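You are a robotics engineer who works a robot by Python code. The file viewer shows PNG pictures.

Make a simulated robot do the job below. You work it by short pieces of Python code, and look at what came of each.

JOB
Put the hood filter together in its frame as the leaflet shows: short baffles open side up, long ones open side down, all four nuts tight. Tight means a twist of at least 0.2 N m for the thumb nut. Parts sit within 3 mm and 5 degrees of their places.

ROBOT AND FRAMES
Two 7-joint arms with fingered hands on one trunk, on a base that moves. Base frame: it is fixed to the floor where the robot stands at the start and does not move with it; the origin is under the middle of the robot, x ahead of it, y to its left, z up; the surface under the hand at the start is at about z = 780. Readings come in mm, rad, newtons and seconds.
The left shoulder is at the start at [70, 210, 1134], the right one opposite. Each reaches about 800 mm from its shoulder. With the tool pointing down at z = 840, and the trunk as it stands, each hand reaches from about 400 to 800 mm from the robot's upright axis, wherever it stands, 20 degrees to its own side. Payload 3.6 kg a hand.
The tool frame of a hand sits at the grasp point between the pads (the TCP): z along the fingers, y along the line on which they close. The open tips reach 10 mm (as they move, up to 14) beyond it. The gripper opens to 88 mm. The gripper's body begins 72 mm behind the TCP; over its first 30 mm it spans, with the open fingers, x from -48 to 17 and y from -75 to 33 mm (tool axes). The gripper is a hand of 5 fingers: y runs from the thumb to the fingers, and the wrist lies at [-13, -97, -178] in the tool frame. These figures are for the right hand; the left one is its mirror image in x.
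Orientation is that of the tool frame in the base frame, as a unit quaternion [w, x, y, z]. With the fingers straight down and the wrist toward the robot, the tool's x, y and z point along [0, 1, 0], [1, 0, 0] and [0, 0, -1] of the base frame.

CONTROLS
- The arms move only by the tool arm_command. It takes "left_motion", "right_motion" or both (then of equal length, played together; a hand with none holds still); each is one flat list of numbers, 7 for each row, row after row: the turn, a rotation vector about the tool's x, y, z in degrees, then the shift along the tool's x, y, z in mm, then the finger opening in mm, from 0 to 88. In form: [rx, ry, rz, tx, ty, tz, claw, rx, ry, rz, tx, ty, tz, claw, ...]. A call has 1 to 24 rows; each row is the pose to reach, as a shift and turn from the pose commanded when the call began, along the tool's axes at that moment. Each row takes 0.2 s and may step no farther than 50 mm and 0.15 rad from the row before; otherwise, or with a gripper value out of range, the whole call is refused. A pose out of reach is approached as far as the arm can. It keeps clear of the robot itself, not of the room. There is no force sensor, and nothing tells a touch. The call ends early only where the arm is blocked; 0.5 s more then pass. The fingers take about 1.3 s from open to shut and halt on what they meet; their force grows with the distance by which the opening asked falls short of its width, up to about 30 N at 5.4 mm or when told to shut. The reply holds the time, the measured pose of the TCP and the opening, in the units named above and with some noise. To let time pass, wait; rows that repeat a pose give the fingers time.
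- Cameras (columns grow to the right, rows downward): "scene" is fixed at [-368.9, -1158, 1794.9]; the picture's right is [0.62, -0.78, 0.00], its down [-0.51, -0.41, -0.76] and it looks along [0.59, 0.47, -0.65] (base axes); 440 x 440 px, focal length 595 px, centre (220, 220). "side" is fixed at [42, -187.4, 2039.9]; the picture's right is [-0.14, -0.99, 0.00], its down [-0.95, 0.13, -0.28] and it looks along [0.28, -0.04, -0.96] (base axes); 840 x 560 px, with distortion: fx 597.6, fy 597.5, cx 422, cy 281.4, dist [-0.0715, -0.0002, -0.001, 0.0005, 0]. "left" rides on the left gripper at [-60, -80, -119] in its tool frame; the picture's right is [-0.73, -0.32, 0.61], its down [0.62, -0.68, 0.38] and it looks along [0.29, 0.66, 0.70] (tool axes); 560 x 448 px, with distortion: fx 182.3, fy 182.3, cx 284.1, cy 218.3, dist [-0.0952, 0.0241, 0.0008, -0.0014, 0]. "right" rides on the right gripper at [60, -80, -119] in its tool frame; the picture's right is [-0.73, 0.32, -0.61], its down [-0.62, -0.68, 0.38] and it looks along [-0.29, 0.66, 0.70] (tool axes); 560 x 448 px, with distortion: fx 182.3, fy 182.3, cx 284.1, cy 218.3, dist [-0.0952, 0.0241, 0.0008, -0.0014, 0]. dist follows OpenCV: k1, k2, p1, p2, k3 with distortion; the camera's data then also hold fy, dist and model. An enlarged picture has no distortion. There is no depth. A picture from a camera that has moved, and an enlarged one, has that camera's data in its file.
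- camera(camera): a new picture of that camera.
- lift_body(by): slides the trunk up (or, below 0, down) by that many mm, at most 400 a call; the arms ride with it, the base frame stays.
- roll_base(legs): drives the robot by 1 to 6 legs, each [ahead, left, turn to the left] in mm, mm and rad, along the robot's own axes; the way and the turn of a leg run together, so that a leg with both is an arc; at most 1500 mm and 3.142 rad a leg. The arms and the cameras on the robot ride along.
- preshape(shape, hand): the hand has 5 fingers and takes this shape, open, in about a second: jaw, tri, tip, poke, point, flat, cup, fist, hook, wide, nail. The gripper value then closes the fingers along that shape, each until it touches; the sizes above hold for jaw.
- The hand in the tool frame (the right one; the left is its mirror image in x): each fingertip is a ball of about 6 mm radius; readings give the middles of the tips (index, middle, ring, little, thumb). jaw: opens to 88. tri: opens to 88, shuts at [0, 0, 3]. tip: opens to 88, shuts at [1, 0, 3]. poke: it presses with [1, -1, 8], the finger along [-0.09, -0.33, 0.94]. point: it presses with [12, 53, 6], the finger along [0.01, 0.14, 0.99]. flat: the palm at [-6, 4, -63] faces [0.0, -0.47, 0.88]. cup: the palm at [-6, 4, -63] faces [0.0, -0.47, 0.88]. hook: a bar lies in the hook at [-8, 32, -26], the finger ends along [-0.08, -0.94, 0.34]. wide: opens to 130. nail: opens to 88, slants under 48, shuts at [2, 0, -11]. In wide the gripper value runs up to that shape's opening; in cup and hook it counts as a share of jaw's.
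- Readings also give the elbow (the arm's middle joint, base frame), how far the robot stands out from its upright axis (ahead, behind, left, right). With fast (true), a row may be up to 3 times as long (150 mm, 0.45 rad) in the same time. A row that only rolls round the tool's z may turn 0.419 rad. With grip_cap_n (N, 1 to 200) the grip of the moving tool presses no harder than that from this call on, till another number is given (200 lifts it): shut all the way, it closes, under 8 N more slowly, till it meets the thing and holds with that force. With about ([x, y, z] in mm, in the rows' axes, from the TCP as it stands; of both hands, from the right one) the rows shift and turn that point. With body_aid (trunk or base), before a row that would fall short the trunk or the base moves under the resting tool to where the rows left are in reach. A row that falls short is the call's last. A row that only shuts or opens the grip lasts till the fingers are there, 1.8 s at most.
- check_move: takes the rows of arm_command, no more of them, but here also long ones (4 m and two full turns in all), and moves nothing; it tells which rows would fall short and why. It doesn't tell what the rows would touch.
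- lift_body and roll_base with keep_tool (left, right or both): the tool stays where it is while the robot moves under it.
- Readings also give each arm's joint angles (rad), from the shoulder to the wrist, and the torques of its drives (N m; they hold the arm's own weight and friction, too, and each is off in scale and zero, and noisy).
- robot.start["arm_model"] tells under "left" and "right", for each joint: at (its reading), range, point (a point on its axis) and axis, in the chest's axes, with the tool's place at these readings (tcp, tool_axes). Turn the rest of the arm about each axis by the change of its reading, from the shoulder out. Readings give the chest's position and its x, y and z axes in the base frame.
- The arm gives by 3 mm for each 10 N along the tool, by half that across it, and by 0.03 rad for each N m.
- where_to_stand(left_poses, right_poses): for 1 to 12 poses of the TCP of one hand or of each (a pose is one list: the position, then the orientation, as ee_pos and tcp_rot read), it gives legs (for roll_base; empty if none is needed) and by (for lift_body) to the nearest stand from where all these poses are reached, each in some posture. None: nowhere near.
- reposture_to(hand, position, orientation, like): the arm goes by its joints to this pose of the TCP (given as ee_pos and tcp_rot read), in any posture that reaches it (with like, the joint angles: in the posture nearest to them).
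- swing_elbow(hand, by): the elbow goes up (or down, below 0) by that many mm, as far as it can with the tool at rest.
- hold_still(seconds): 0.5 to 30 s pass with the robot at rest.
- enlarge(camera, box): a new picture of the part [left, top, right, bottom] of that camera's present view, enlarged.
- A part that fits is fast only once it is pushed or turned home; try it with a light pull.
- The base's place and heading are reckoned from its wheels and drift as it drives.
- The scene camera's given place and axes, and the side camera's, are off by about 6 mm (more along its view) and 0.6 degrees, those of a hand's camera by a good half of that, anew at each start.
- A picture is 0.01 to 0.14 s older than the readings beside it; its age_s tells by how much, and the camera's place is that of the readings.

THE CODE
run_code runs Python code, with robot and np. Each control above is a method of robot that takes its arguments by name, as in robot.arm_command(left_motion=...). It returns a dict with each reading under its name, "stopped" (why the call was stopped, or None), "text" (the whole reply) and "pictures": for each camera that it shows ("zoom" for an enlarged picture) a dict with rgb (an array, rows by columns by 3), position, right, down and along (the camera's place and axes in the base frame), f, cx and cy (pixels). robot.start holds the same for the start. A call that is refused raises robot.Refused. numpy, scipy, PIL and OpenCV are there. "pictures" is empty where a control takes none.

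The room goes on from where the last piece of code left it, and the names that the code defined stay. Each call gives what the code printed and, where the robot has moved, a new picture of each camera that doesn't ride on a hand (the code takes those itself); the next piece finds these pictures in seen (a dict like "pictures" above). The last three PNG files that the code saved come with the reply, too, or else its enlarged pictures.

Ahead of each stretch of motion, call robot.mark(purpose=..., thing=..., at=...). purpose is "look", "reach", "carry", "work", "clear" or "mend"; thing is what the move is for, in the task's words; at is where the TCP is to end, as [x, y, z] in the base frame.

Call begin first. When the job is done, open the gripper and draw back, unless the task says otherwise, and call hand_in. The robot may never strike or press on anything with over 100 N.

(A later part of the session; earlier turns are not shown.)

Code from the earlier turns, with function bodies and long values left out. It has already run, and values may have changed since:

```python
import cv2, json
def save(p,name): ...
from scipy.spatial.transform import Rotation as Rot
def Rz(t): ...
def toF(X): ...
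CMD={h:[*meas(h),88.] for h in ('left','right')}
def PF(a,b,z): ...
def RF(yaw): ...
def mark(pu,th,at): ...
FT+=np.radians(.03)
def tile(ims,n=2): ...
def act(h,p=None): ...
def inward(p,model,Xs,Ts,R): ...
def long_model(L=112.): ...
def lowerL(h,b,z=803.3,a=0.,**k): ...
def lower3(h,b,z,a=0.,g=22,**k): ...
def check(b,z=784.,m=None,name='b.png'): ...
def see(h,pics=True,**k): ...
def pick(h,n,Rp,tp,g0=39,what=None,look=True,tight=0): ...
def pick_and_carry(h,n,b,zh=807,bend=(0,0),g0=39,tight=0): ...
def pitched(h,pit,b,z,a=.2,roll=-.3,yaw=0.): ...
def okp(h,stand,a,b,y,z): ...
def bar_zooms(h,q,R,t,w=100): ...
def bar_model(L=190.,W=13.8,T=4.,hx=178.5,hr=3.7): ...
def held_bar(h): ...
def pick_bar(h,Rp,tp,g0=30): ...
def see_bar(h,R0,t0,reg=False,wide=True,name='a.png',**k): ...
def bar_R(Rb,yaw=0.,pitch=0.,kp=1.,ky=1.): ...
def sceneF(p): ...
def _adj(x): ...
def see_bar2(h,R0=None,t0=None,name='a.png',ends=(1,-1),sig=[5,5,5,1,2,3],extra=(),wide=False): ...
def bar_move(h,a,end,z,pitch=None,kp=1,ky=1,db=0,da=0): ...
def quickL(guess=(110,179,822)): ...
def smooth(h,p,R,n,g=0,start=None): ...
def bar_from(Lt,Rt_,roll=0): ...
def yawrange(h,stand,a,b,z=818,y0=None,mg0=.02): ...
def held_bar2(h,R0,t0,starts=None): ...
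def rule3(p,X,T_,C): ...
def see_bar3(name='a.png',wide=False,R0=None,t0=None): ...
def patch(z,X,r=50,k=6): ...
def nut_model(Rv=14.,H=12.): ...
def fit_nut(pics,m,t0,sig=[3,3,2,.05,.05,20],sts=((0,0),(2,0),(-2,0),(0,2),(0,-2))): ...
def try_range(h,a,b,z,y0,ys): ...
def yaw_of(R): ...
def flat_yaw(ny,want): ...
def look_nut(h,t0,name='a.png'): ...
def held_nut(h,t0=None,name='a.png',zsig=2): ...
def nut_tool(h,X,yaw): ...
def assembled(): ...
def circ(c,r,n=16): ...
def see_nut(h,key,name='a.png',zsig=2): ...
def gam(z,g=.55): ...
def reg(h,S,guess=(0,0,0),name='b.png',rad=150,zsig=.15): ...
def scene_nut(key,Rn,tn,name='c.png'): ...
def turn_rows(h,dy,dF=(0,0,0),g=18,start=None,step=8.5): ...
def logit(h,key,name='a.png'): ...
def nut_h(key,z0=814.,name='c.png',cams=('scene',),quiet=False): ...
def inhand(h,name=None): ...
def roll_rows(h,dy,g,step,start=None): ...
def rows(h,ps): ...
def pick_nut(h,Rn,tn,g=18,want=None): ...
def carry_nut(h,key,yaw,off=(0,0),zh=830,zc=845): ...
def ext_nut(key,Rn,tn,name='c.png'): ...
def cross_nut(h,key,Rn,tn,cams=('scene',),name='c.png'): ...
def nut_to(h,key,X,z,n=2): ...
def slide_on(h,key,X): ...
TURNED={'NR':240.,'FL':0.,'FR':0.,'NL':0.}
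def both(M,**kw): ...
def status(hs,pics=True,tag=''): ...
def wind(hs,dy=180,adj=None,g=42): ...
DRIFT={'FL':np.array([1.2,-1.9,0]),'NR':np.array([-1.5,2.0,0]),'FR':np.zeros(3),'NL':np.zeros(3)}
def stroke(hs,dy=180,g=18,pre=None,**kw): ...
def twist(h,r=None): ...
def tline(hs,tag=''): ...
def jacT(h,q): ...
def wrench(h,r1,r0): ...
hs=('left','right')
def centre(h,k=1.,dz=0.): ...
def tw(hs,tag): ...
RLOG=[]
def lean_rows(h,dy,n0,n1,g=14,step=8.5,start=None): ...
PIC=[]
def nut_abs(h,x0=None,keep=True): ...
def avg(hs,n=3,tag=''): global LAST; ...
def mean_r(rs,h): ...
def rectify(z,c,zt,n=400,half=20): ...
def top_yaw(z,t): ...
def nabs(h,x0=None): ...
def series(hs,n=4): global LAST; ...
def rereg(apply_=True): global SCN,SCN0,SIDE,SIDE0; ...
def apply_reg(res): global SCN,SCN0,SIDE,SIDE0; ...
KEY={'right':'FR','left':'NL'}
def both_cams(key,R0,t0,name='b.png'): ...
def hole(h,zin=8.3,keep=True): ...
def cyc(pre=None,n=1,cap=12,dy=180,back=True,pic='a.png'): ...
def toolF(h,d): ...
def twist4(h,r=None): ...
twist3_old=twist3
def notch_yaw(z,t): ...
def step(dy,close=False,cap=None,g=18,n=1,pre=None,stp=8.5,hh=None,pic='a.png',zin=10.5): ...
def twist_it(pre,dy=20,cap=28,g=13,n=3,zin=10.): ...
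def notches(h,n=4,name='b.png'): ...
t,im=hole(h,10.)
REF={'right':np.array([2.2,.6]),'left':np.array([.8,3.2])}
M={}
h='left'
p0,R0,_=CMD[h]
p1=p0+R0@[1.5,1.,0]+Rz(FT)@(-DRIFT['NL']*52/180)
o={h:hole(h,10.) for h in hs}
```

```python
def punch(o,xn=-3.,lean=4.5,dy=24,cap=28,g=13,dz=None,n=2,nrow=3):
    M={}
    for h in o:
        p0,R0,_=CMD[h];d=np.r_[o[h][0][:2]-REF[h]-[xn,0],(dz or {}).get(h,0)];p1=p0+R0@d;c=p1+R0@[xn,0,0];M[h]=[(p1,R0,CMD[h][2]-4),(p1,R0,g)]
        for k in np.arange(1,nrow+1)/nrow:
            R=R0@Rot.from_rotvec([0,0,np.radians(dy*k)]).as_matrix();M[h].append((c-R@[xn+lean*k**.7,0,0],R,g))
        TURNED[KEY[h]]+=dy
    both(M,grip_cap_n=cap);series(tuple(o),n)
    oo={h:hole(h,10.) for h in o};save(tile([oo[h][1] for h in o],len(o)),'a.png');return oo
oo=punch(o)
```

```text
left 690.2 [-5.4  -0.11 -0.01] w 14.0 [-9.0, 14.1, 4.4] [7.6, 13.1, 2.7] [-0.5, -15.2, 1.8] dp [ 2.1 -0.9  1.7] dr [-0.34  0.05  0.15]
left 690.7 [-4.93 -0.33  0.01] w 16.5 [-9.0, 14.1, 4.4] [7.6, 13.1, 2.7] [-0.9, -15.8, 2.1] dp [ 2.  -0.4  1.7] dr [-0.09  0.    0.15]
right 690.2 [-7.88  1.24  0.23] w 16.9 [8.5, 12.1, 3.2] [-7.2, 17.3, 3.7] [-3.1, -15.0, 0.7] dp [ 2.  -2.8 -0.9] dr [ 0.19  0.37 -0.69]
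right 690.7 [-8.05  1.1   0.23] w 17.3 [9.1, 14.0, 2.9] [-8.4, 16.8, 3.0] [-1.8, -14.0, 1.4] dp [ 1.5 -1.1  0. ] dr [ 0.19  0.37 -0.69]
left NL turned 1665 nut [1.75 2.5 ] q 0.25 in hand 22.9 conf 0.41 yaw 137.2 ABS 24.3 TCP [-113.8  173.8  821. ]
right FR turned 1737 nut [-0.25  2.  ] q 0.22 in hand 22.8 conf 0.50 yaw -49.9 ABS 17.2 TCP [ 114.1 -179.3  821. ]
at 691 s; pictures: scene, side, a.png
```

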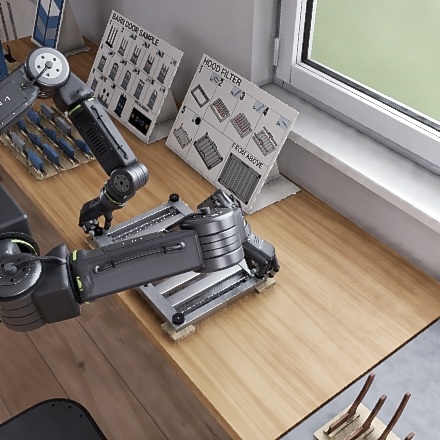

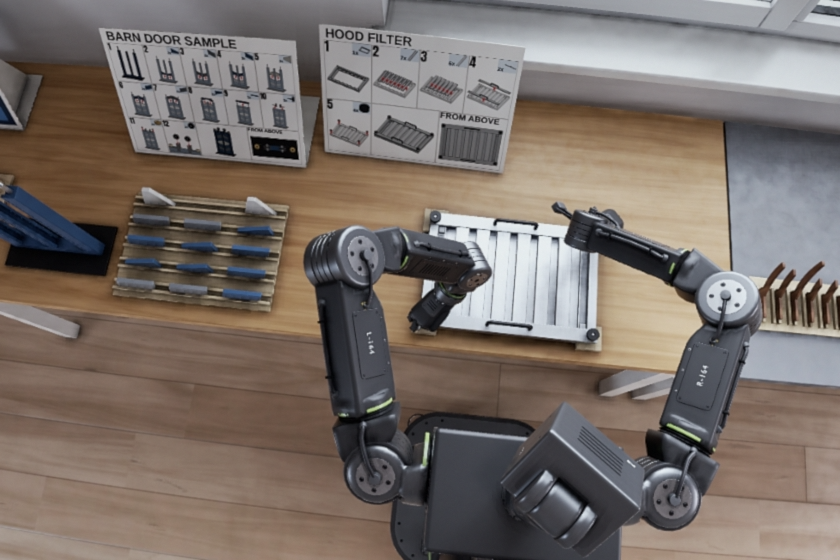

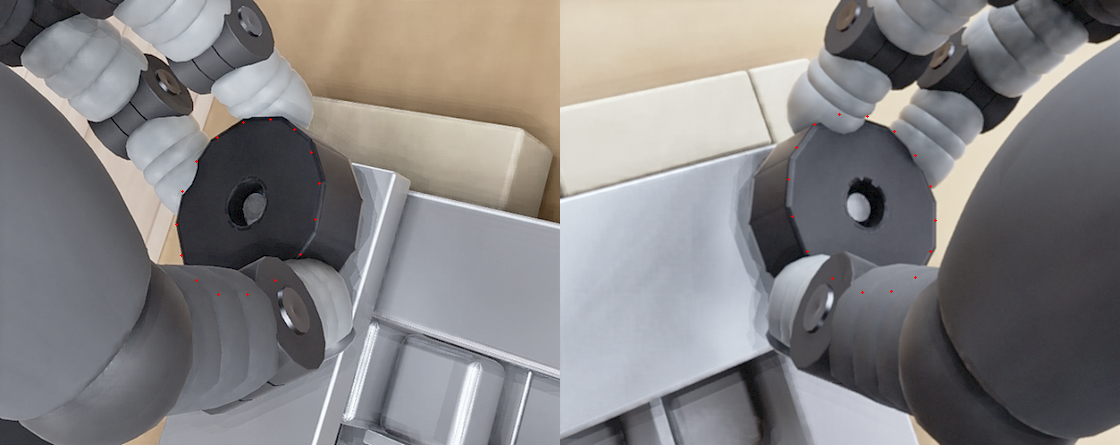

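```python
h='right';M={h:lean_rows(h,-9,(-2,0),(-1,0),g=13,step=9),'left':[(CMD['left'][0],CMD['left'][1],13)]};TURNED['FR']+=9
both(M);series(hs,2);o={h:hole(h,10.) for h in hs};save(tile([o[h][1] for h in hs],2),'a.png')
```

```text
left 691.6 [-4.69  0.39 -0.01] w 15.1 [-10.4, 15.3, 4.1] [9.1, 13.2, 3.8] [-1.2, -14.9, 0.9] dp [ 1.7 -0.9  1.7] dr [-0.16 -0.14  0.15]
left 692.1 [-3.92  0.28  0.04] w 16.1 [-9.3, 15.7, 4.1] [9.1, 13.2, 3.8] [-0.7, -15.3, 1.8] dp [ 1.7 -0.7  1.8] dr [-0.16 -0.14  0.15]
right 691.6 [-9.65  2.81  0.28] w 17.4 [9.6, 13.4, 3.1] [-8.5, 16.0, 3.1] [-1.9, -13.6, 2.6] dp [ 2.3 -2.2 -1.5] dr [ 0.    0.31 -0.47]
right 692.1 [-8.21  2.32  0.28] w 17.4 [7.9, 13.3, 2.5] [-8.5, 16.0, 3.1] [-1.9, -13.6, 2.6] dp [ 1.9 -2.  -1.5] dr [ 0.02  0.2  -0.47]
left NL turned 1665 nut [2. 3.] q 0.25 in hand 22.7 conf 0.42 yaw 137.1 ABS 24.4 TCP [-113.4  173.8  821. ]
right FR turned 1746 nut [1.  1.5] q 0.20 in hand 13.1 conf 0.45 yaw -59.0 ABS 17.9 TCP [ 113.7 -180.1  820.8]
at 692 s; pictures: scene, side, a.png
```

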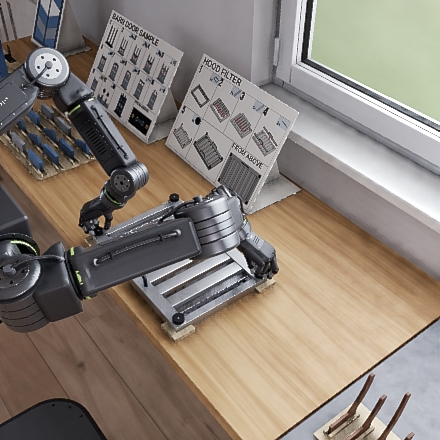

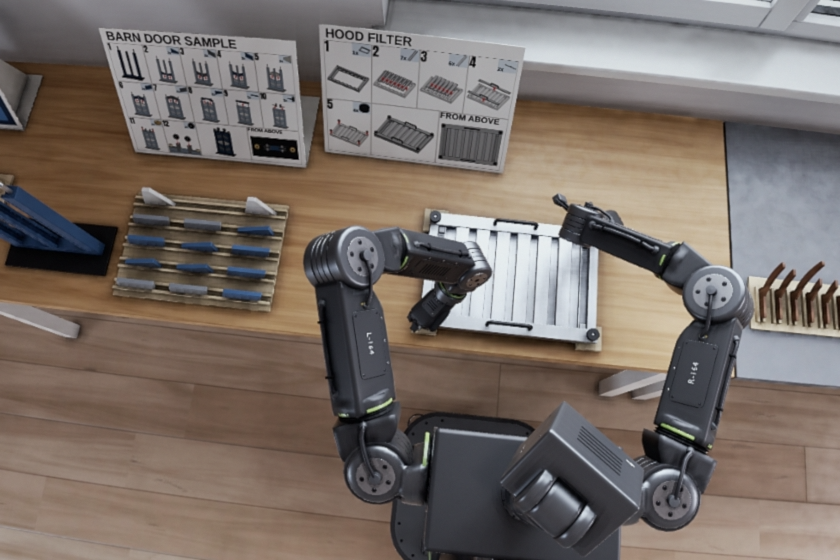

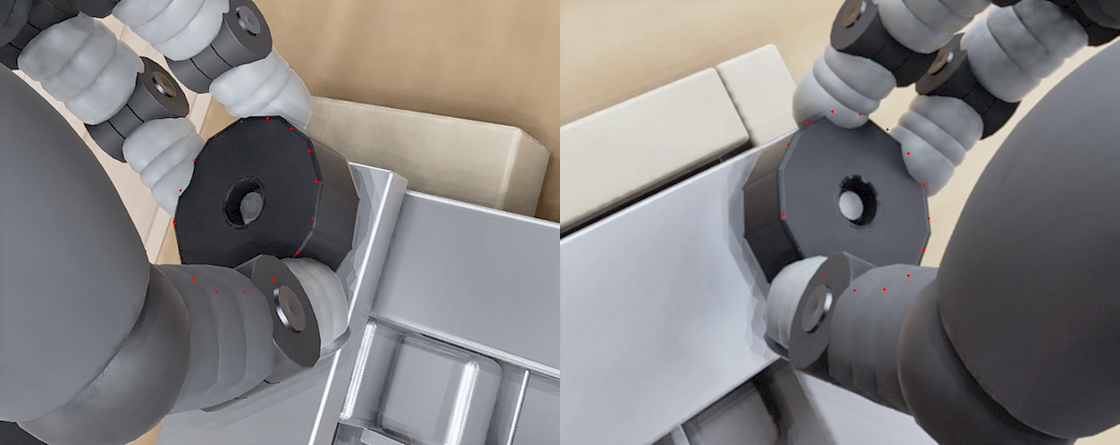

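```python
def travel(h,a,b,z,yaw1,yaw0,zc=848,g=42,first=None):
    p0,R0,_=CMD[h];p1=PF(a,b,z);n=max(int(np.ceil(abs(yaw1-yaw0)/8.4)),9);out=[(p0,R0,g)]
    d=np.linalg.norm((p1-p0)[:2])
    for k in np.arange(1,n+1)/n:
        s=np.clip((k-.1)/.78,0,1);s=s*s*(3-2*s);up=np.clip(k/.2,0,1);dn=np.clip((1-k)/.25,0,1)
        p=p0+(p1-p0)*s;p[2]=p[2]+(zc-p[2])*np.sin(min(up,dn)*np.pi/2)
        out.append((p,RF(yaw0+(yaw1-yaw0)*k),g))
    return out
h='right';psR=travel(h,-113.8,-181.2,821.,60,yaw_of(CMD[h][1]));print(np.array([toF(p[0]) for p in psR]).round(0).tolist())
h='left';p0,R0,_=CMD[h];p1=p0+R0@[2.5,0,-1.];psL=[(p0,R0,40),(p1,R0,40)]+roll_rows(h,22.5,40,8,start=(p1,R0,40))
mark('reach','thumb nut',psR[-1][0])
both({'right':psR,'left':psL});KEY['right']='NR';series(hs,1)
o={h:hole(h,10.) for h in hs};save(tile([o[h][1] for h in hs],2),'a.png');print({h:toF(CMD[h][0]) for h in hs})
```

```text
[[112.0, -183.0, 820.0], [112.0, -183.0, 834.0], [111.0, -183.0, 844.0], [102.0, -183.0, 848.0], [85.0, -183.0, 848.0], [63.0, -183.0, 848.0], [37.0, -182.0, 848.0], [9.0, -182.0, 848.0], [-20.0, -182.0, 848.0], [-47.0, -182.0, 848.0], [-72.0, -182.0, 848.0], [-93.0, -181.0, 848.0], [-107.0, -181.0, 847.0], [-114.0, -181.0, 841.0], [-114.0, -181.0, 832.0], [-114.0, -181.0, 821.0]]
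left 697.6 [0.08 0.01 0.03] w 40.1 [-8.0, 25.2, 4.6] [7.3, 25.4, 2.4] [-0.2, -26.9, 1.8] dp [0.7 0.2 0.8] dr [ 0.06 -0.16  0.31]
right 697.6 [-0.47  0.01  0.06] w 42.8 [8.3, 27.2, 2.8] [-6.7, 28.0, 2.9] [-0.9, -27.9, 2.2] dp [-0.1 -0.8 -0.1] dr [-0.53  0.21  0.14]
left NL turned 1665 nut [-1.25  1.25] q 0.35 in hand 15.7 conf 0.50 yaw 159.5 ABS 23.8 TCP [-114.6  171.7  822. ]
right NR turned 2222 nut [1.75 0.25] q 0.34 in hand 14.6 conf 0.63 yaw 59.8 ABS 15.2 TCP [-114.2 -180.1  820. ]
{'left': array([-114.325,  173.229,  822.89 ]), 'right': array([-113.8, -181.2,  821. ])}
at 698 s; pictures: scene, side, a.png
```

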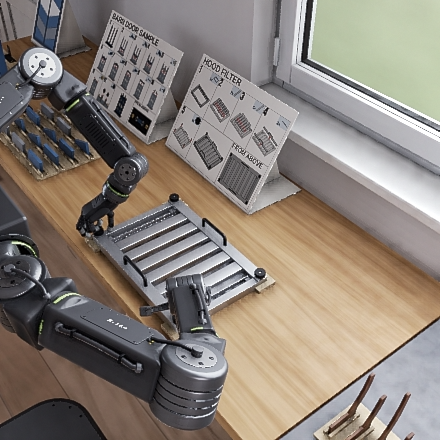

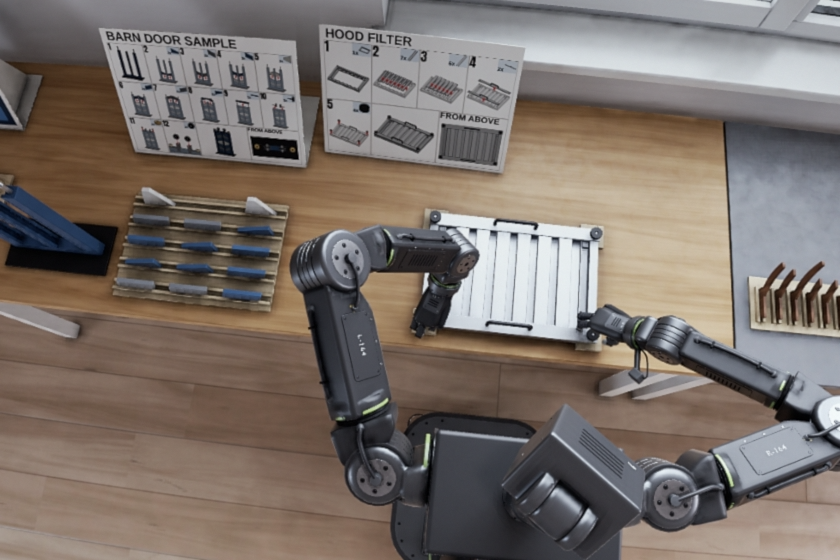

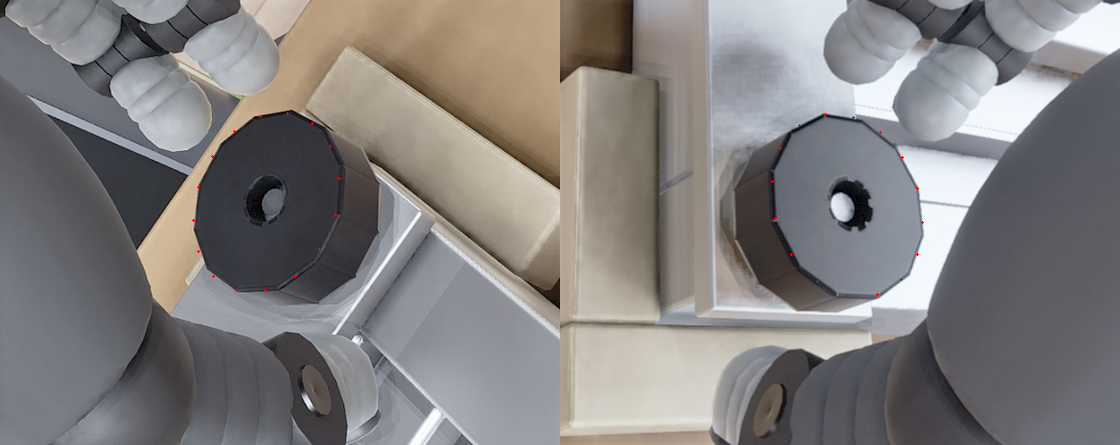

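```python
REF['left']=np.array([-.5,2.5])
oo=punch(o,dz={'right':-.7,'left':-.3})
```

```text
left 700.1 [-13.48  -0.94   0.1 ] w 14.6 [-8.4, 18.1, 3.8] [9.8, 7.4, 1.1] [-1.9, -13.7, 2.0] dp [ 5.9 -1.1  1. ] dr [-0.07  0.37 -0.15]
left 700.6 [-14.44  -1.08   0.02] w 15.1 [-8.4, 18.1, 3.8] [8.2, 8.0, 0.6] [-1.9, -13.3, 2.4] dp [ 5.9 -1.6  0.9] dr [ 0.18  0.32 -0.04]
right 700.1 [-5.55 -1.33  0.13] w 17.6 [9.2, 15.5, 4.0] [-8.3, 15.8, 4.9] [0.0, -15.2, 2.4] dp [ 2.4 -1.8 -0.4] dr [-0.32  0.35 -0.23]
right 700.6 [-4.48 -2.22  0.17] w 15.7 [3.1, 15.4, 3.6] [-5.8, 15.6, 2.9] [0.9, -14.7, 1.8] dp [ 1.9 -1.6 -0. ] dr [-0.38  0.26 -0.23]
left NL turned 1689 nut [-5.5  3.5] q 0.25 in hand 2.3 conf 0.37 yaw 136.1 ABS 13.7 TCP [-115.4  169.   822.1]
right NR turned 2246 nut [ 4.25 -0.75] q 0.22 in hand 29.0 conf 0.40 yaw 36.2 ABS 7.2 TCP [-112.2 -183.4  820.9]
at 701 s; pictures: scene, side, a.png
```

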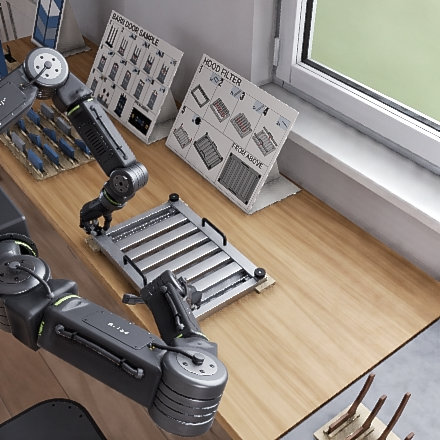

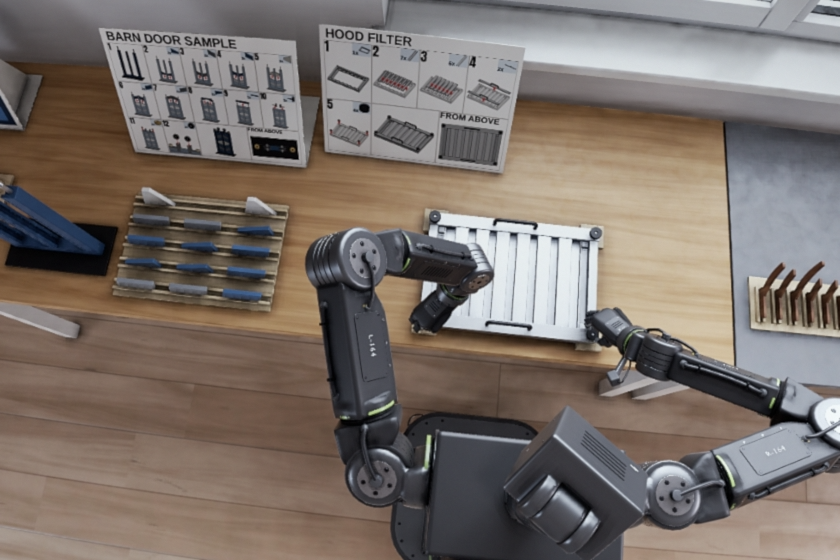

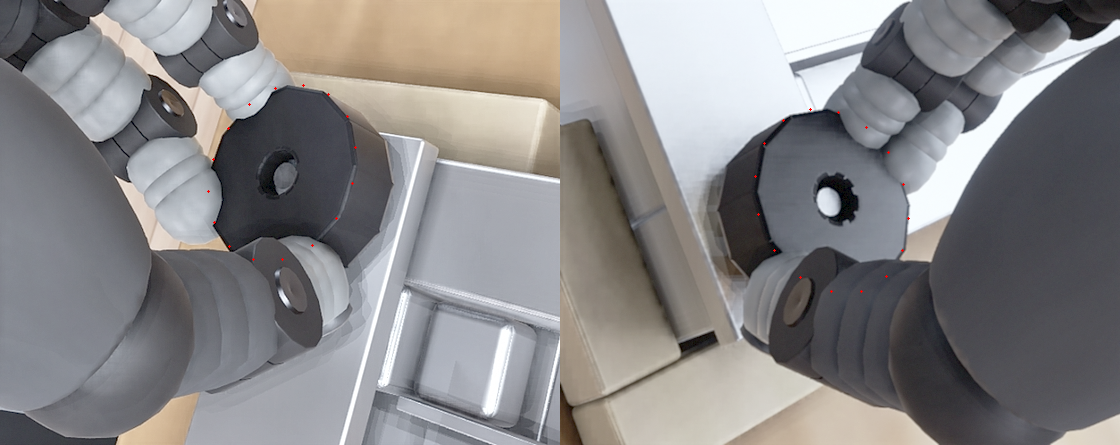

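```python
h='left';y0=yaw_of(CMD[h][1])-360;print(y0);psL=travel(h,114.5,178.,822.5,-55.5,y0)
h='right';p0,R0,_=CMD[h];p1=p0+R0@[3.,0,0];psR=[(p0,R0,40),(p1,R0,40)]+roll_rows(h,82.2-yaw_of(R0),40,8,start=(p1,R0,40))
print(len(psL),np.array([toF(p[0]) for p in psL]).round(0).tolist())
mark('reach','thumb nut',psL[-1][0])
both({'right':psR,'left':psL});KEY['left']='FL';series(hs,1)
o={h:hole(h,10.) for h in hs};save(tile([o[h][1] for h in hs],2),'a.png');print({h:toF(CMD[h][0]) for h in hs})
```

```text
-224.1921524160419
22 [[-112.0, 175.0, 823.0], [-112.0, 175.0, 832.0], [-112.0, 175.0, 840.0], [-110.0, 175.0, 846.0], [-103.0, 175.0, 848.0], [-93.0, 175.0, 848.0], [-79.0, 175.0, 848.0], [-63.0, 175.0, 848.0], [-45.0, 176.0, 848.0], [-25.0, 176.0, 848.0], [-5.0, 176.0, 848.0], [16.0, 177.0, 848.0], [36.0, 177.0, 848.0], [55.0, 177.0, 848.0], [73.0, 177.0, 848.0], [88.0, 178.0, 848.0], [101.0, 178.0, 848.0], [109.0, 178.0, 846.0], [114.0, 178.0, 842.0], [115.0, 178.0, 837.0], [115.0, 178.0, 830.0], [115.0, 178.0, 822.0]]
left 706.6 [ 0.38 -0.14 -0.05] w 42.5 [-6.8, 27.0, 2.8] [6.6, 27.6, 3.5] [0.8, -28.3, 2.1] dp [-1.5  0.3 -0.2] dr [-0.36  0.05  0.19]
right 706.6 [-0.12  0.21  0.01] w 39.7 [6.7, 26.4, 3.6] [-7.2, 25.7, 3.5] [0.8, -27.4, 1.6] dp [-0.   0.7 -0.2] dr [0.02 0.11 0.3 ]
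left FL turned 1875 nut [0.  2.5] q 0.34 in hand 12.6 conf 0.53 yaw -55.6 ABS 21.8 TCP [114.3 176.6 822.1]
right NR turned 2246 nut [ 1.5 -0.5] q 0.34 in hand 14.5 conf 0.60 yaw 82.0 ABS 7.5 TCP [-114.  -180.   822.4]
{'left': array([114.5, 178. , 822.5]), 'right': array([-114.467, -180.515,  821.7  ])}
at 707 s; pictures: scene, side, a.png
```

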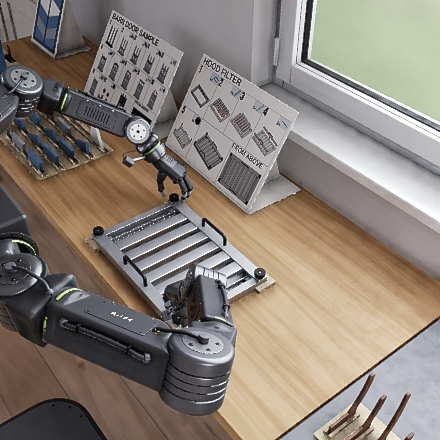

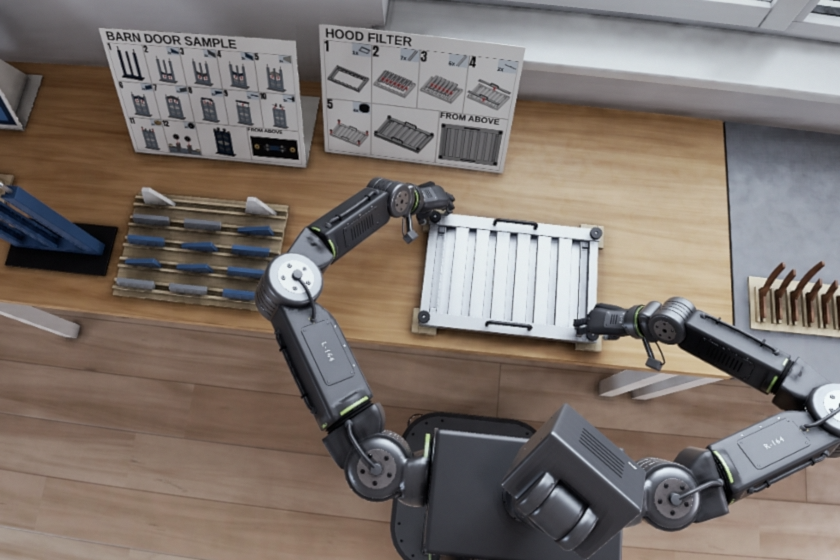

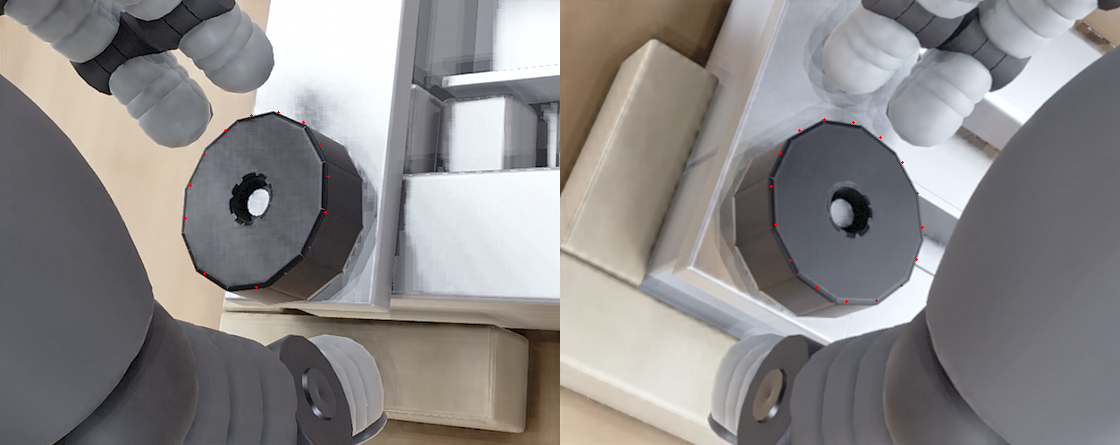

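```python
o['right']=(o['right'][0]+[-.6,.8,0],o['right'][1])
oo=punch(o,dz={'right':1.1,'left':0.})
```

```text
left 708.8 [-16.52   0.35   0.02] w 11.3 [-6.9, 14.8, 4.3] [8.0, 6.9, 0.9] [0.0, -9.8, 1.0] dp [6.6 0.1 0.2] dr [-0.43  0.93 -0.21]
left 709.3 [-12.76  -1.17   0.08] w 14.3 [-5.5, 14.9, 2.7] [6.9, 10.8, 2.0] [1.5, -12.2, 2.3] dp [5.6 0.9 1.5] dr [-0.33  0.58 -0.32]
right 708.8 [-6.05  4.13  0.22] w 10.6 [8.1, 9.1, 2.6] [-8.9, 12.0, 3.3] [-4.6, -12.5, 2.3] dp [ 3.5 -1.   0.8] dr [ 0.26  0.02 -0.21]
right 709.3 [0.43 0.91 0.09] w 14.6 [7.3, 13.8, 2.6] [-8.9, 12.0, 3.3] [-1.6, -15.3, 1.7] dp [-0.7  0.4  0.5] dr [ 0.11 -0.04 -0.17]
left FL turned 1899 nut [-6.  2.] q 0.25 in hand 24.2 conf 0.44 yaw -79.2 ABS 16.5 TCP [121.1 177.8 822.5]
right NR turned 2270 nut [ 2.5 -0.5] q 0.24 in hand 28.3 conf 0.51 yaw 58.2 ABS 29.9 TCP [-110.1 -181.5  819.7]
at 709 s; pictures: scene, side, a.png
```

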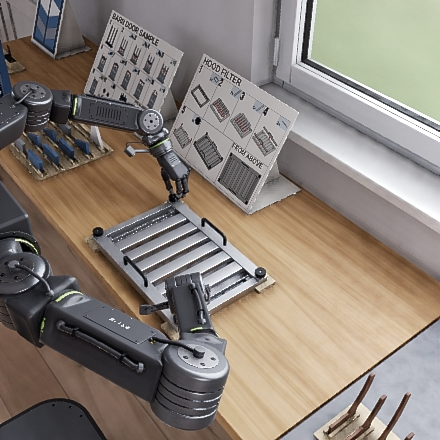

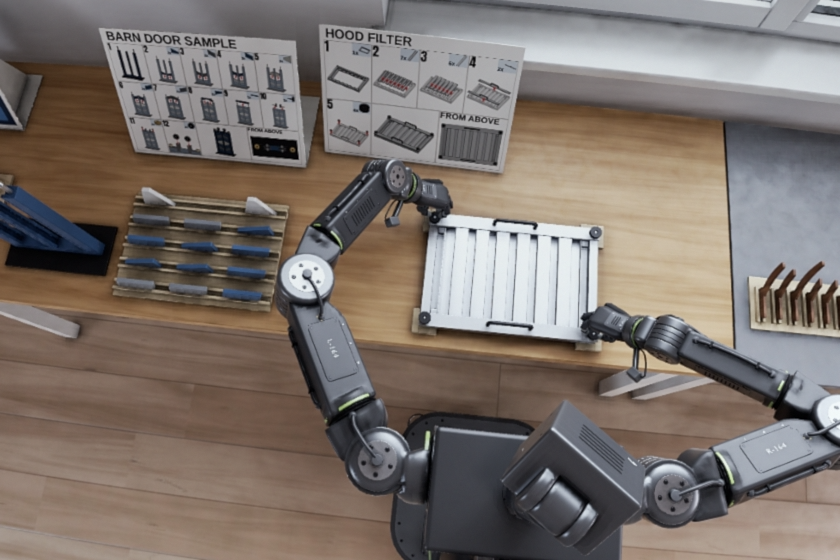

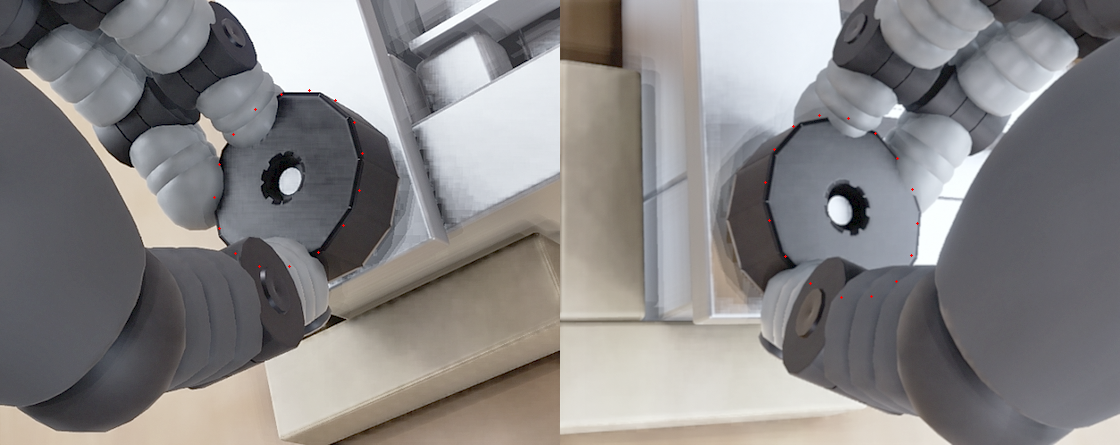

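```python
def absang(h): k=[p for p in PIC if p[0]==h][-1];return (k[5]-top_yaw(k[2],k[4])[0])%30
def regrip(hh,back_min=14,dx={'left':2.,'right':3.}):
    M={}
    for h in hh:
        p0,R0,_=CMD[h];y=yaw_of(R0);dy=(absang(h)+15-y-back_min)%30+back_min;p1=p0+R0@[dx[h],0,0];M[h]=[(p0,R0,40),(p1,R0,40)]+roll_rows(h,dy,40,15,start=(p1,R0,40))
    both(M);series(hh,1);o={h:hole(h,10.) for h in hh}
    for h in hh: assert np.abs(o[h][0][:2]-REF[h]).max()<6
    return o
def punch(o,xn={'left':-1.5,'right':-3.},lean={'left':3.,'right':4.5},dy=24,cap=28,g=13,zt={'left':822.,'right':820.8},n=2,nrow=3):
    M={}
    for h in o:
        p0,R0,_=CMD[h];dz=float(np.clip(.6*(toF(act(h)[0])[2]-zt[h]),-1.2,1.2));t=o[h][0][:2]+np.array([.5 if h=='left' else -.5,.67])*dz
        p1=p0+R0@np.r_[t-REF[h]-[xn[h],0],dz];c=p1+R0@[xn[h],0,0];M[h]=[(p1,R0,CMD[h][2]-4),(p1,R0,g)]
        for k in np.arange(1,nrow+1)/nrow:
            R=R0@Rot.from_rotvec([0,0,np.radians(dy*k)]).as_matrix();M[h].append((c-R@[xn[h]+lean[h]*k**.7,0,0],R,g))
        TURNED[KEY[h]]+=dy
    both(M,grip_cap_n=cap);series(tuple(o),n)
    oo={h:hole(h,10.) for h in o};save(tile([oo[h][1] for h in o],len(o)),'a.png');return oo
mark('work','thumb nut',CMD['right'][0])
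o=regrip(hs);oo=punch(o)
```

```text
left 711.9 [-0.26 -0.22 -0.  ] w 39.7 [-8.2, 26.5, 2.9] [6.9, 26.5, 3.1] [0.1, -26.9, 3.2] dp [0.1 1.6 0.5] dr [-0.04  0.23  0.23]
right 711.9 [ 0.52  0.75 -0.04] w 39.9 [7.2, 25.7, 4.6] [-8.1, 26.5, 2.9] [0.3, -27.2, 2.1] dp [ 0.8 -1.3  0.3] dr [-0.28 -0.16 -0.06]
left FL turned 1899 nut [-2.   1.5] q 0.35 in hand 15.7 conf 0.49 yaw -58.7 ABS 15.7 TCP [116.5 177.7 821.9]
right NR turned 2270 nut [-1.5 -2. ] q 0.33 in hand 14.6 conf 0.57 yaw 75.0 ABS 0.4 TCP [-114.  -179.   821.2]
left 714.2 [-11.62  -0.16  -0.05] w 14.9 [-7.8, 16.4, 3.1] [9.1, 10.4, 1.9] [1.6, -10.4, 1.0] dp [5.3 2.2 1.8] dr [-0.31  0.59 -0.32]
left 714.8 [-13.81  -0.93  -0.05] w 14.9 [-7.8, 15.6, 3.7] [9.1, 10.4, 1.9] [0.7, -12.6, 2.0] dp [5.7 2.7 1.3] dr [-0.19  0.7  -0.2 ]
right 714.2 [ 0.23  0.96 -0.02] w 15.8 [6.5, 13.3, 3.5] [-7.3, 13.7, 1.4] [-2.7, -11.3, 0.1] dp [ 1.7 -0.  -0.1] dr [-0.56 -0.1   0.07]
right 714.8 [-0.88  0.15 -0.03] w 14.9 [7.5, 12.7, 2.8] [-7.7, 12.6, 2.4] [-3.4, -12.1, 1.5] dp [ 1.6  0.  -0.4] dr [-0.41 -0.05  0.33]
left FL turned 1923 nut [-4.    2.75] q 0.26 in hand 28.4 conf 0.38 yaw -82.2 ABS 9.4 TCP [119.1 178.1 821.9]
right NR turned 2294 nut [ 4.25 -0.5 ] q 0.24 in hand 24.9 conf 0.51 yaw 50.7 ABS 25.9 TCP [-109.7 -183.7  818.8]
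at 715 s; pictures: scene, side, a.png
```

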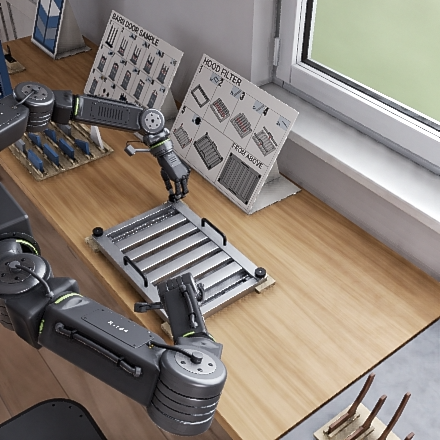

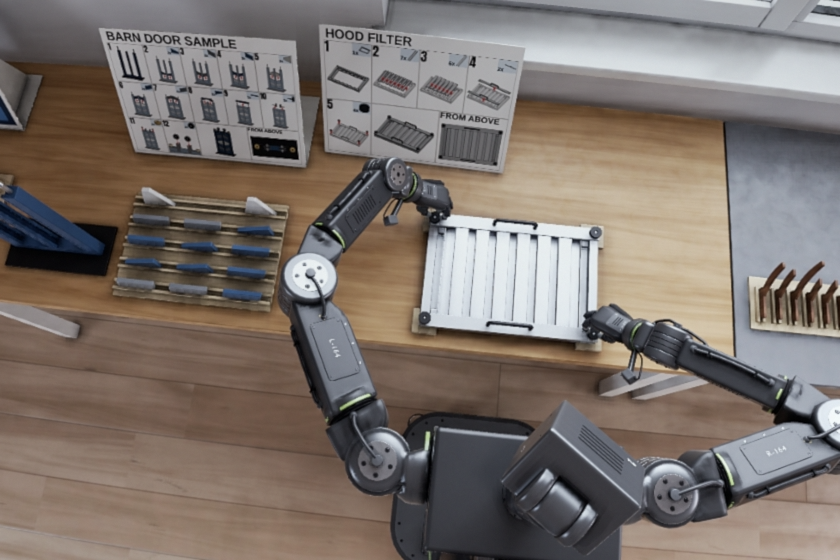

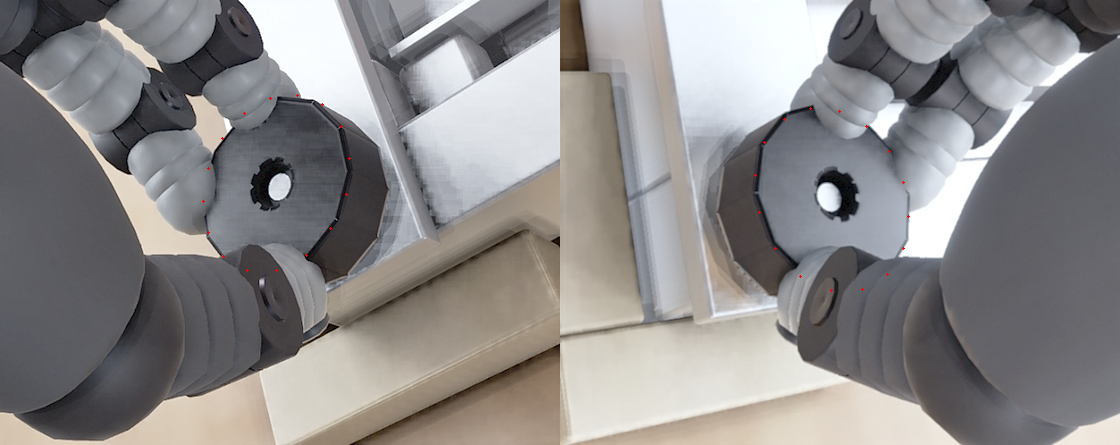

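```python
M={}
for h,y1,d in (('left',24.4,[3.,0,0]),('right',221.,[2.5,0,-.8])):
    p0,R0,_=CMD[h];p1=p0+R0@d;M[h]=[(p0,R0,42),(p1,R0,42)]+roll_rows(h,y1-yaw_of(R0),42,17,start=(p1,R0,42))
both(M);series(hs,1);o={h:hole(h,10.) for h in hs};save(tile([o[h][1] for h in hs],2),'b.png')
for h in hs: assert np.abs(o[h][0][:2]-REF[h]).max()<6
oo=punch(o,xn={'left':-1.,'right':-3.},lean={'left':2.,'right':4.5})
```

```text
left 719.6 [-0.04 -0.16  0.02] w 42.5 [-7.2, 26.4, 2.7] [7.2, 26.6, 2.2] [-0.6, -26.6, 1.7] dp [-2.8 -1.  -0.1] dr [-0.15 -0.18  0.21]
right 719.6 [-0.21  0.09 -0.  ] w 41.9 [7.1, 27.3, 2.3] [-8.3, 25.8, 3.2] [-0.6, -28.4, 1.8] dp [-1.4  1.4 -1.7] dr [-0.06 -0.1  -0.03]
left FL turned 1923 nut [ 0.5  -1.75] q 0.33 in hand 18.4 conf 0.67 yaw 24.2 ABS 5.8 TCP [115.4 177.5 822.3]
right NR turned 2294 nut [ 1.5  -1.75] q 0.33 in hand 14.6 conf 0.67 yaw -139.0 ABS 26.5 TCP [-112.8 -182.3  820.8]
left 721.8 [-8.76  0.77  0.19] w 17.5 [-10.5, 17.4, 2.9] [9.1, 12.6, 2.3] [-6.1, -13.1, 1.7] dp [ 1.8  1.5 -0.1] dr [-0.39  0.13 -0.33]
left 722.3 [-7.02  0.27  0.17] w 18.0 [-8.8, 18.4, 2.8] [10.4, 13.1, 1.9] [-4.6, -12.7, 1.1] dp [-0.2  0.7  1.3] dr [-0.39  0.13 -0.24]
right 721.8 [-10.4    0.6    0.27] w 17.9 [9.2, 12.6, 2.5] [-5.1, 18.5, 2.9] [-3.8, -13.1, 0.9] dp [ 3.   1.2 -0.2] dr [ 0.16  0.17 -0.36]
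right 722.3 [-6.87  0.78  0.21] w 17.8 [9.2, 13.5, 1.8] [-7.2, 18.2, 3.1] [-1.2, -12.7, 1.4] dp [ 0.7  0.4 -0.2] dr [ 0.16  0.17 -0.29]
left FL turned 1947 nut [-1.5   4.75] q 0.20 in hand 0.6 conf 0.48 yaw 0.6 ABS 0.1 TCP [110.1 177.5 822.3]
right NR turned 2318 nut [0.5  2.25] q 0.20 in hand 28.1 conf 0.46 yaw -162.8 ABS 19.2 TCP [-110.4 -180.   819.7]
at 722 s; pictures: scene, side, b.png, a.png
```

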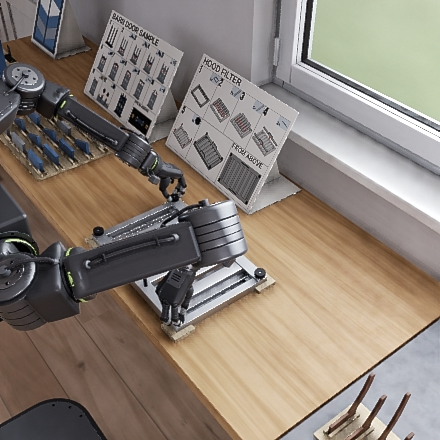

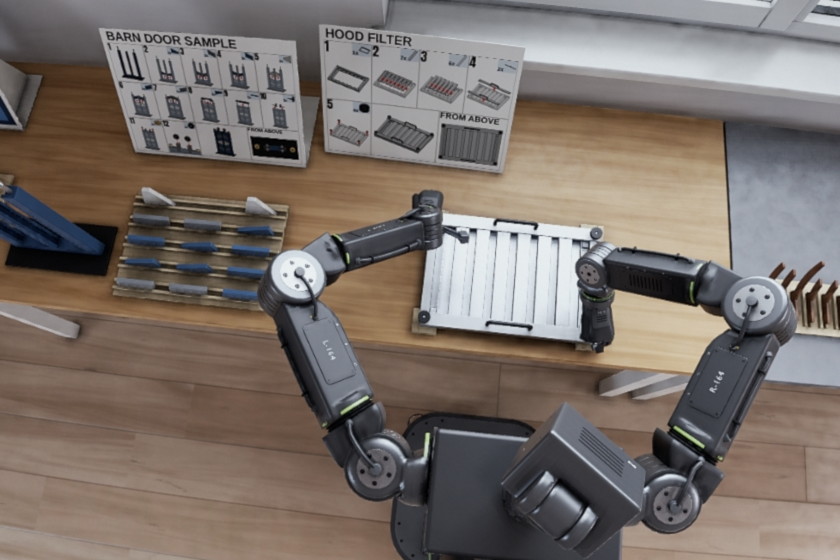

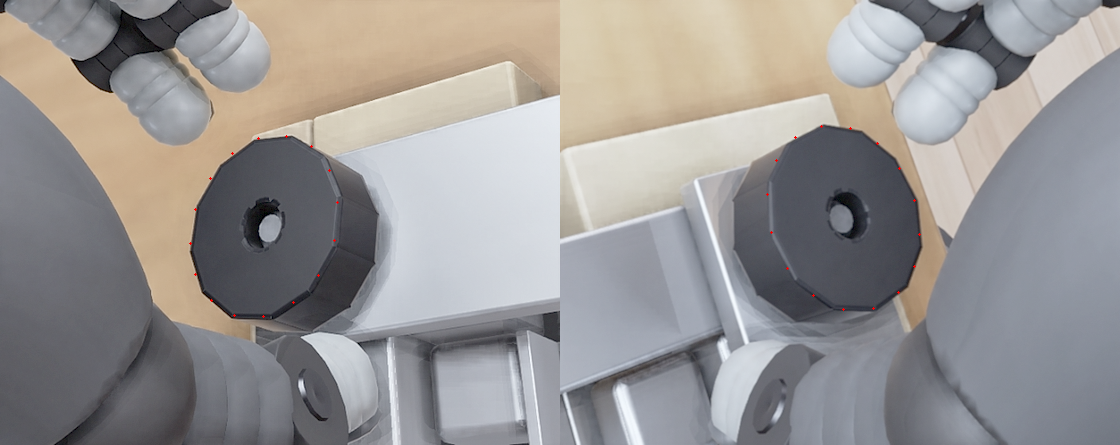

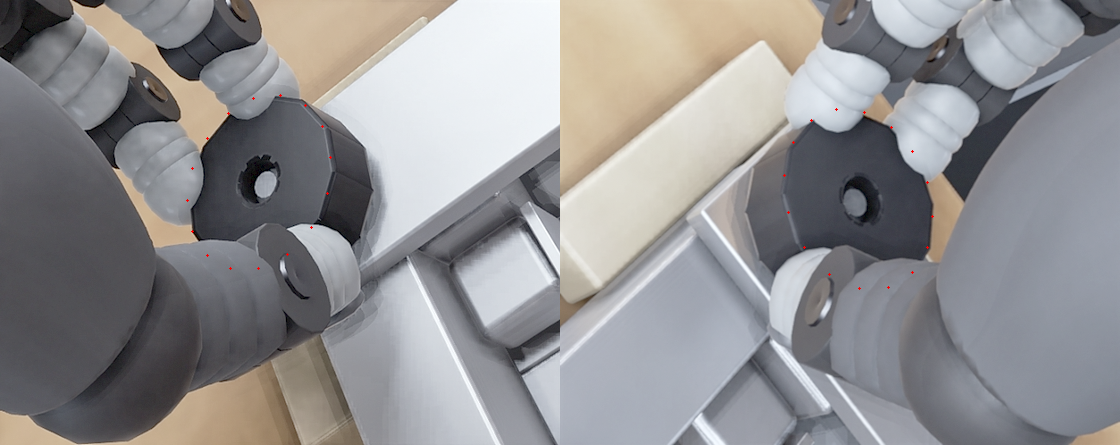

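```python
M={'right':lean_rows('right',-9,(-2,0),(-1,0),g=13,step=9),'left':lean_rows('left',-9,(0,0),(0.,0),g=13,step=9)};TURNED['NR']+=9;TURNED['FL']+=9
both(M);series(hs,2);o={h:hole(h,10.) for h in hs};save(tile([o[h][1] for h in hs],2),'a.png')
for r in RLOG[-4:]: print(r['t'],r['left_joint torques'],twist3_old('left',r).round(2))
```

```text
left 723.2 [-10.15  -9.06  -0.05] w 10.9 [-6.8, 14.8, 3.4] [8.4, 10.8, 2.4] [8.7, 3.4, -5.6] dp [ 1.6  3.4 -0.9] dr [-0.38  0.57  0.03]
left 723.7 [-4.62 -9.15 -0.08] w 11.2 [-8.8, 14.5, 4.4] [7.1, 13.8, 3.8] [6.3, -10.5, 0.8] dp [-1.6  3.3 -6.2] dr [-0.57  0.44  0.44]
right 723.2 [-7.8   0.59  0.24] w 17.3 [10.4, 14.9, 2.5] [-6.7, 16.8, 2.9] [1.5, -12.3, 0.5] dp [ 1.5 -0.2 -0.7] dr [ 0.25  0.07 -0.21]
right 723.7 [-6.05  3.11  0.14] w 17.2 [10.1, 16.2, 2.9] [-8.9, 16.4, 3.0] [2.6, -13.1, 2.8] dp [0.8 0.6 0.4] dr [ 0.41  0.06 -0.21]
left FL turned 1956 nut [-3. -5.] q 0.21 in hand 17.7 conf 0.27 yaw -9.0 ABS 3.3 TCP [114.2 177.1 828.4]
right NR turned 2327 nut [2.75 1.75] q 0.19 in hand 7.4 conf 0.48 yaw -171.9 ABS 0.7 TCP [-112.5 -178.7  821. ]
721.8 [16.15, -6.92, 9.87, 3.27, -0.17, 3.23, 0.11] [-14.13   3.94   0.48]
722.3 [16.31, -5.62, 9.03, 1.85, -0.17, 2.6, 0.06] [-11.26   3.25   0.42]
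723.2 [9.65, -7.11, 5.83, 7.93, 2.77, 2.41, 0.22] [-17.13 -15.1    0.16]
723.7 [4.63, -4.11, 1.68, 4.76, 2.15, 0.56, 0.07] [ -7.83 -14.28  -0.  ]
at 724 s; pictures: scene, side, a.png
```

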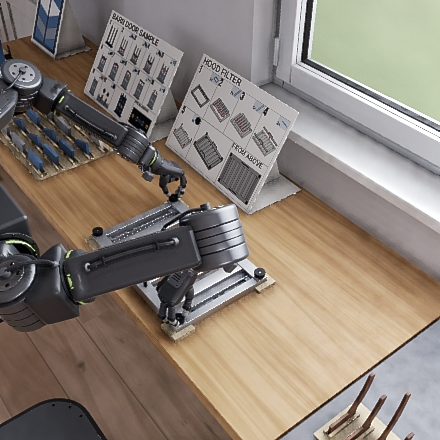

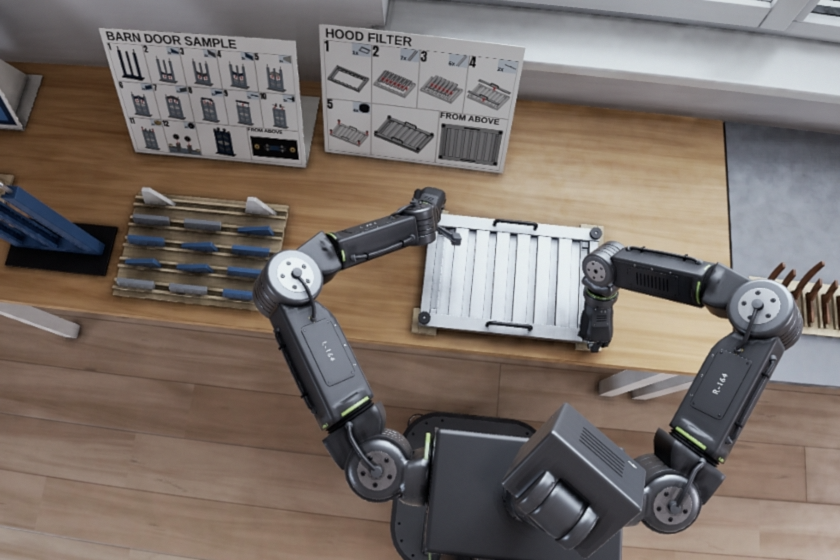

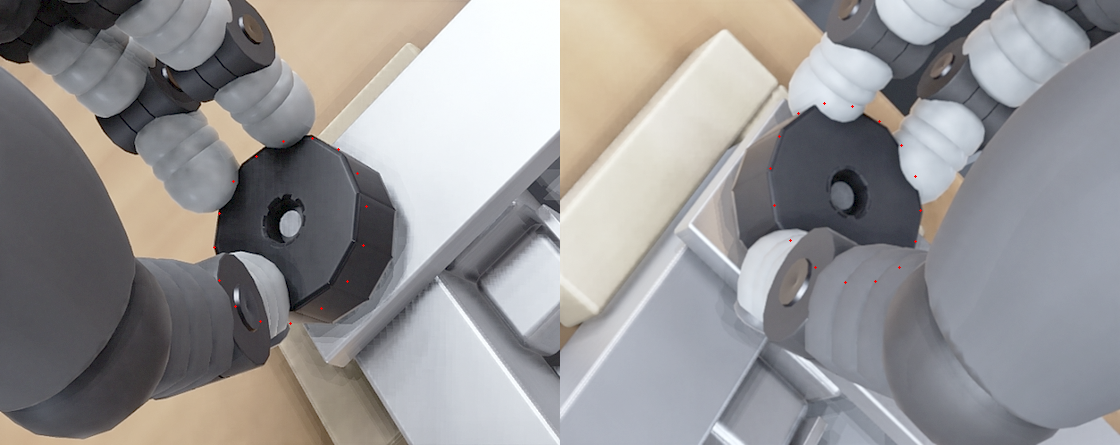

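```python
M={}
for h,y1,d in (('left',15.,[0,0,.6]),('right',225.7,[1.,0,0])):
    p0,R0,_=CMD[h];p1=p0+R0@d;dy=(y1-yaw_of(R0))%360;M[h]=[(p0,R0,42),(p1,R0,42)]+roll_rows(h,dy,42,17,start=(p1,R0,42))
both(M);series(hs,1);o={h:hole(h,10.) for h in hs};save(tile([o[h][1] for h in hs],2),'a.png');notches('right',4,'b.png');notches('left',4,'c.png')
```

```text
left 727.0 [-0.09 -0.16  0.01] w 42.2 [-6.6, 26.7, 3.7] [7.3, 27.5, 3.3] [-0.7, -28.8, 2.9] dp [-3.1 -0.3  0.3] dr [-0.25  0.24  0.39]
right 727.0 [ 0.31 -0.26  0.02] w 42.3 [6.9, 27.3, 2.9] [-7.4, 27.4, 2.9] [0.4, -28.5, 1.6] dp [-1.9  2.   1.4] dr [ 0.36 -0.07  0.21]
left FL turned 1956 nut [1.75 5.  ] q 0.34 in hand 12.4 conf 0.65 yaw 14.7 ABS 2.3 TCP [110.7 175.2 820.6]
right NR turned 2327 nut [1.25 0.75] q 0.31 in hand 13.7 conf 0.67 yaw -134.5 ABS 1.7 TCP [-112.7 -179.   819.5]
at 727 s; pictures: scene, side, a.png, b.png, c.png
```

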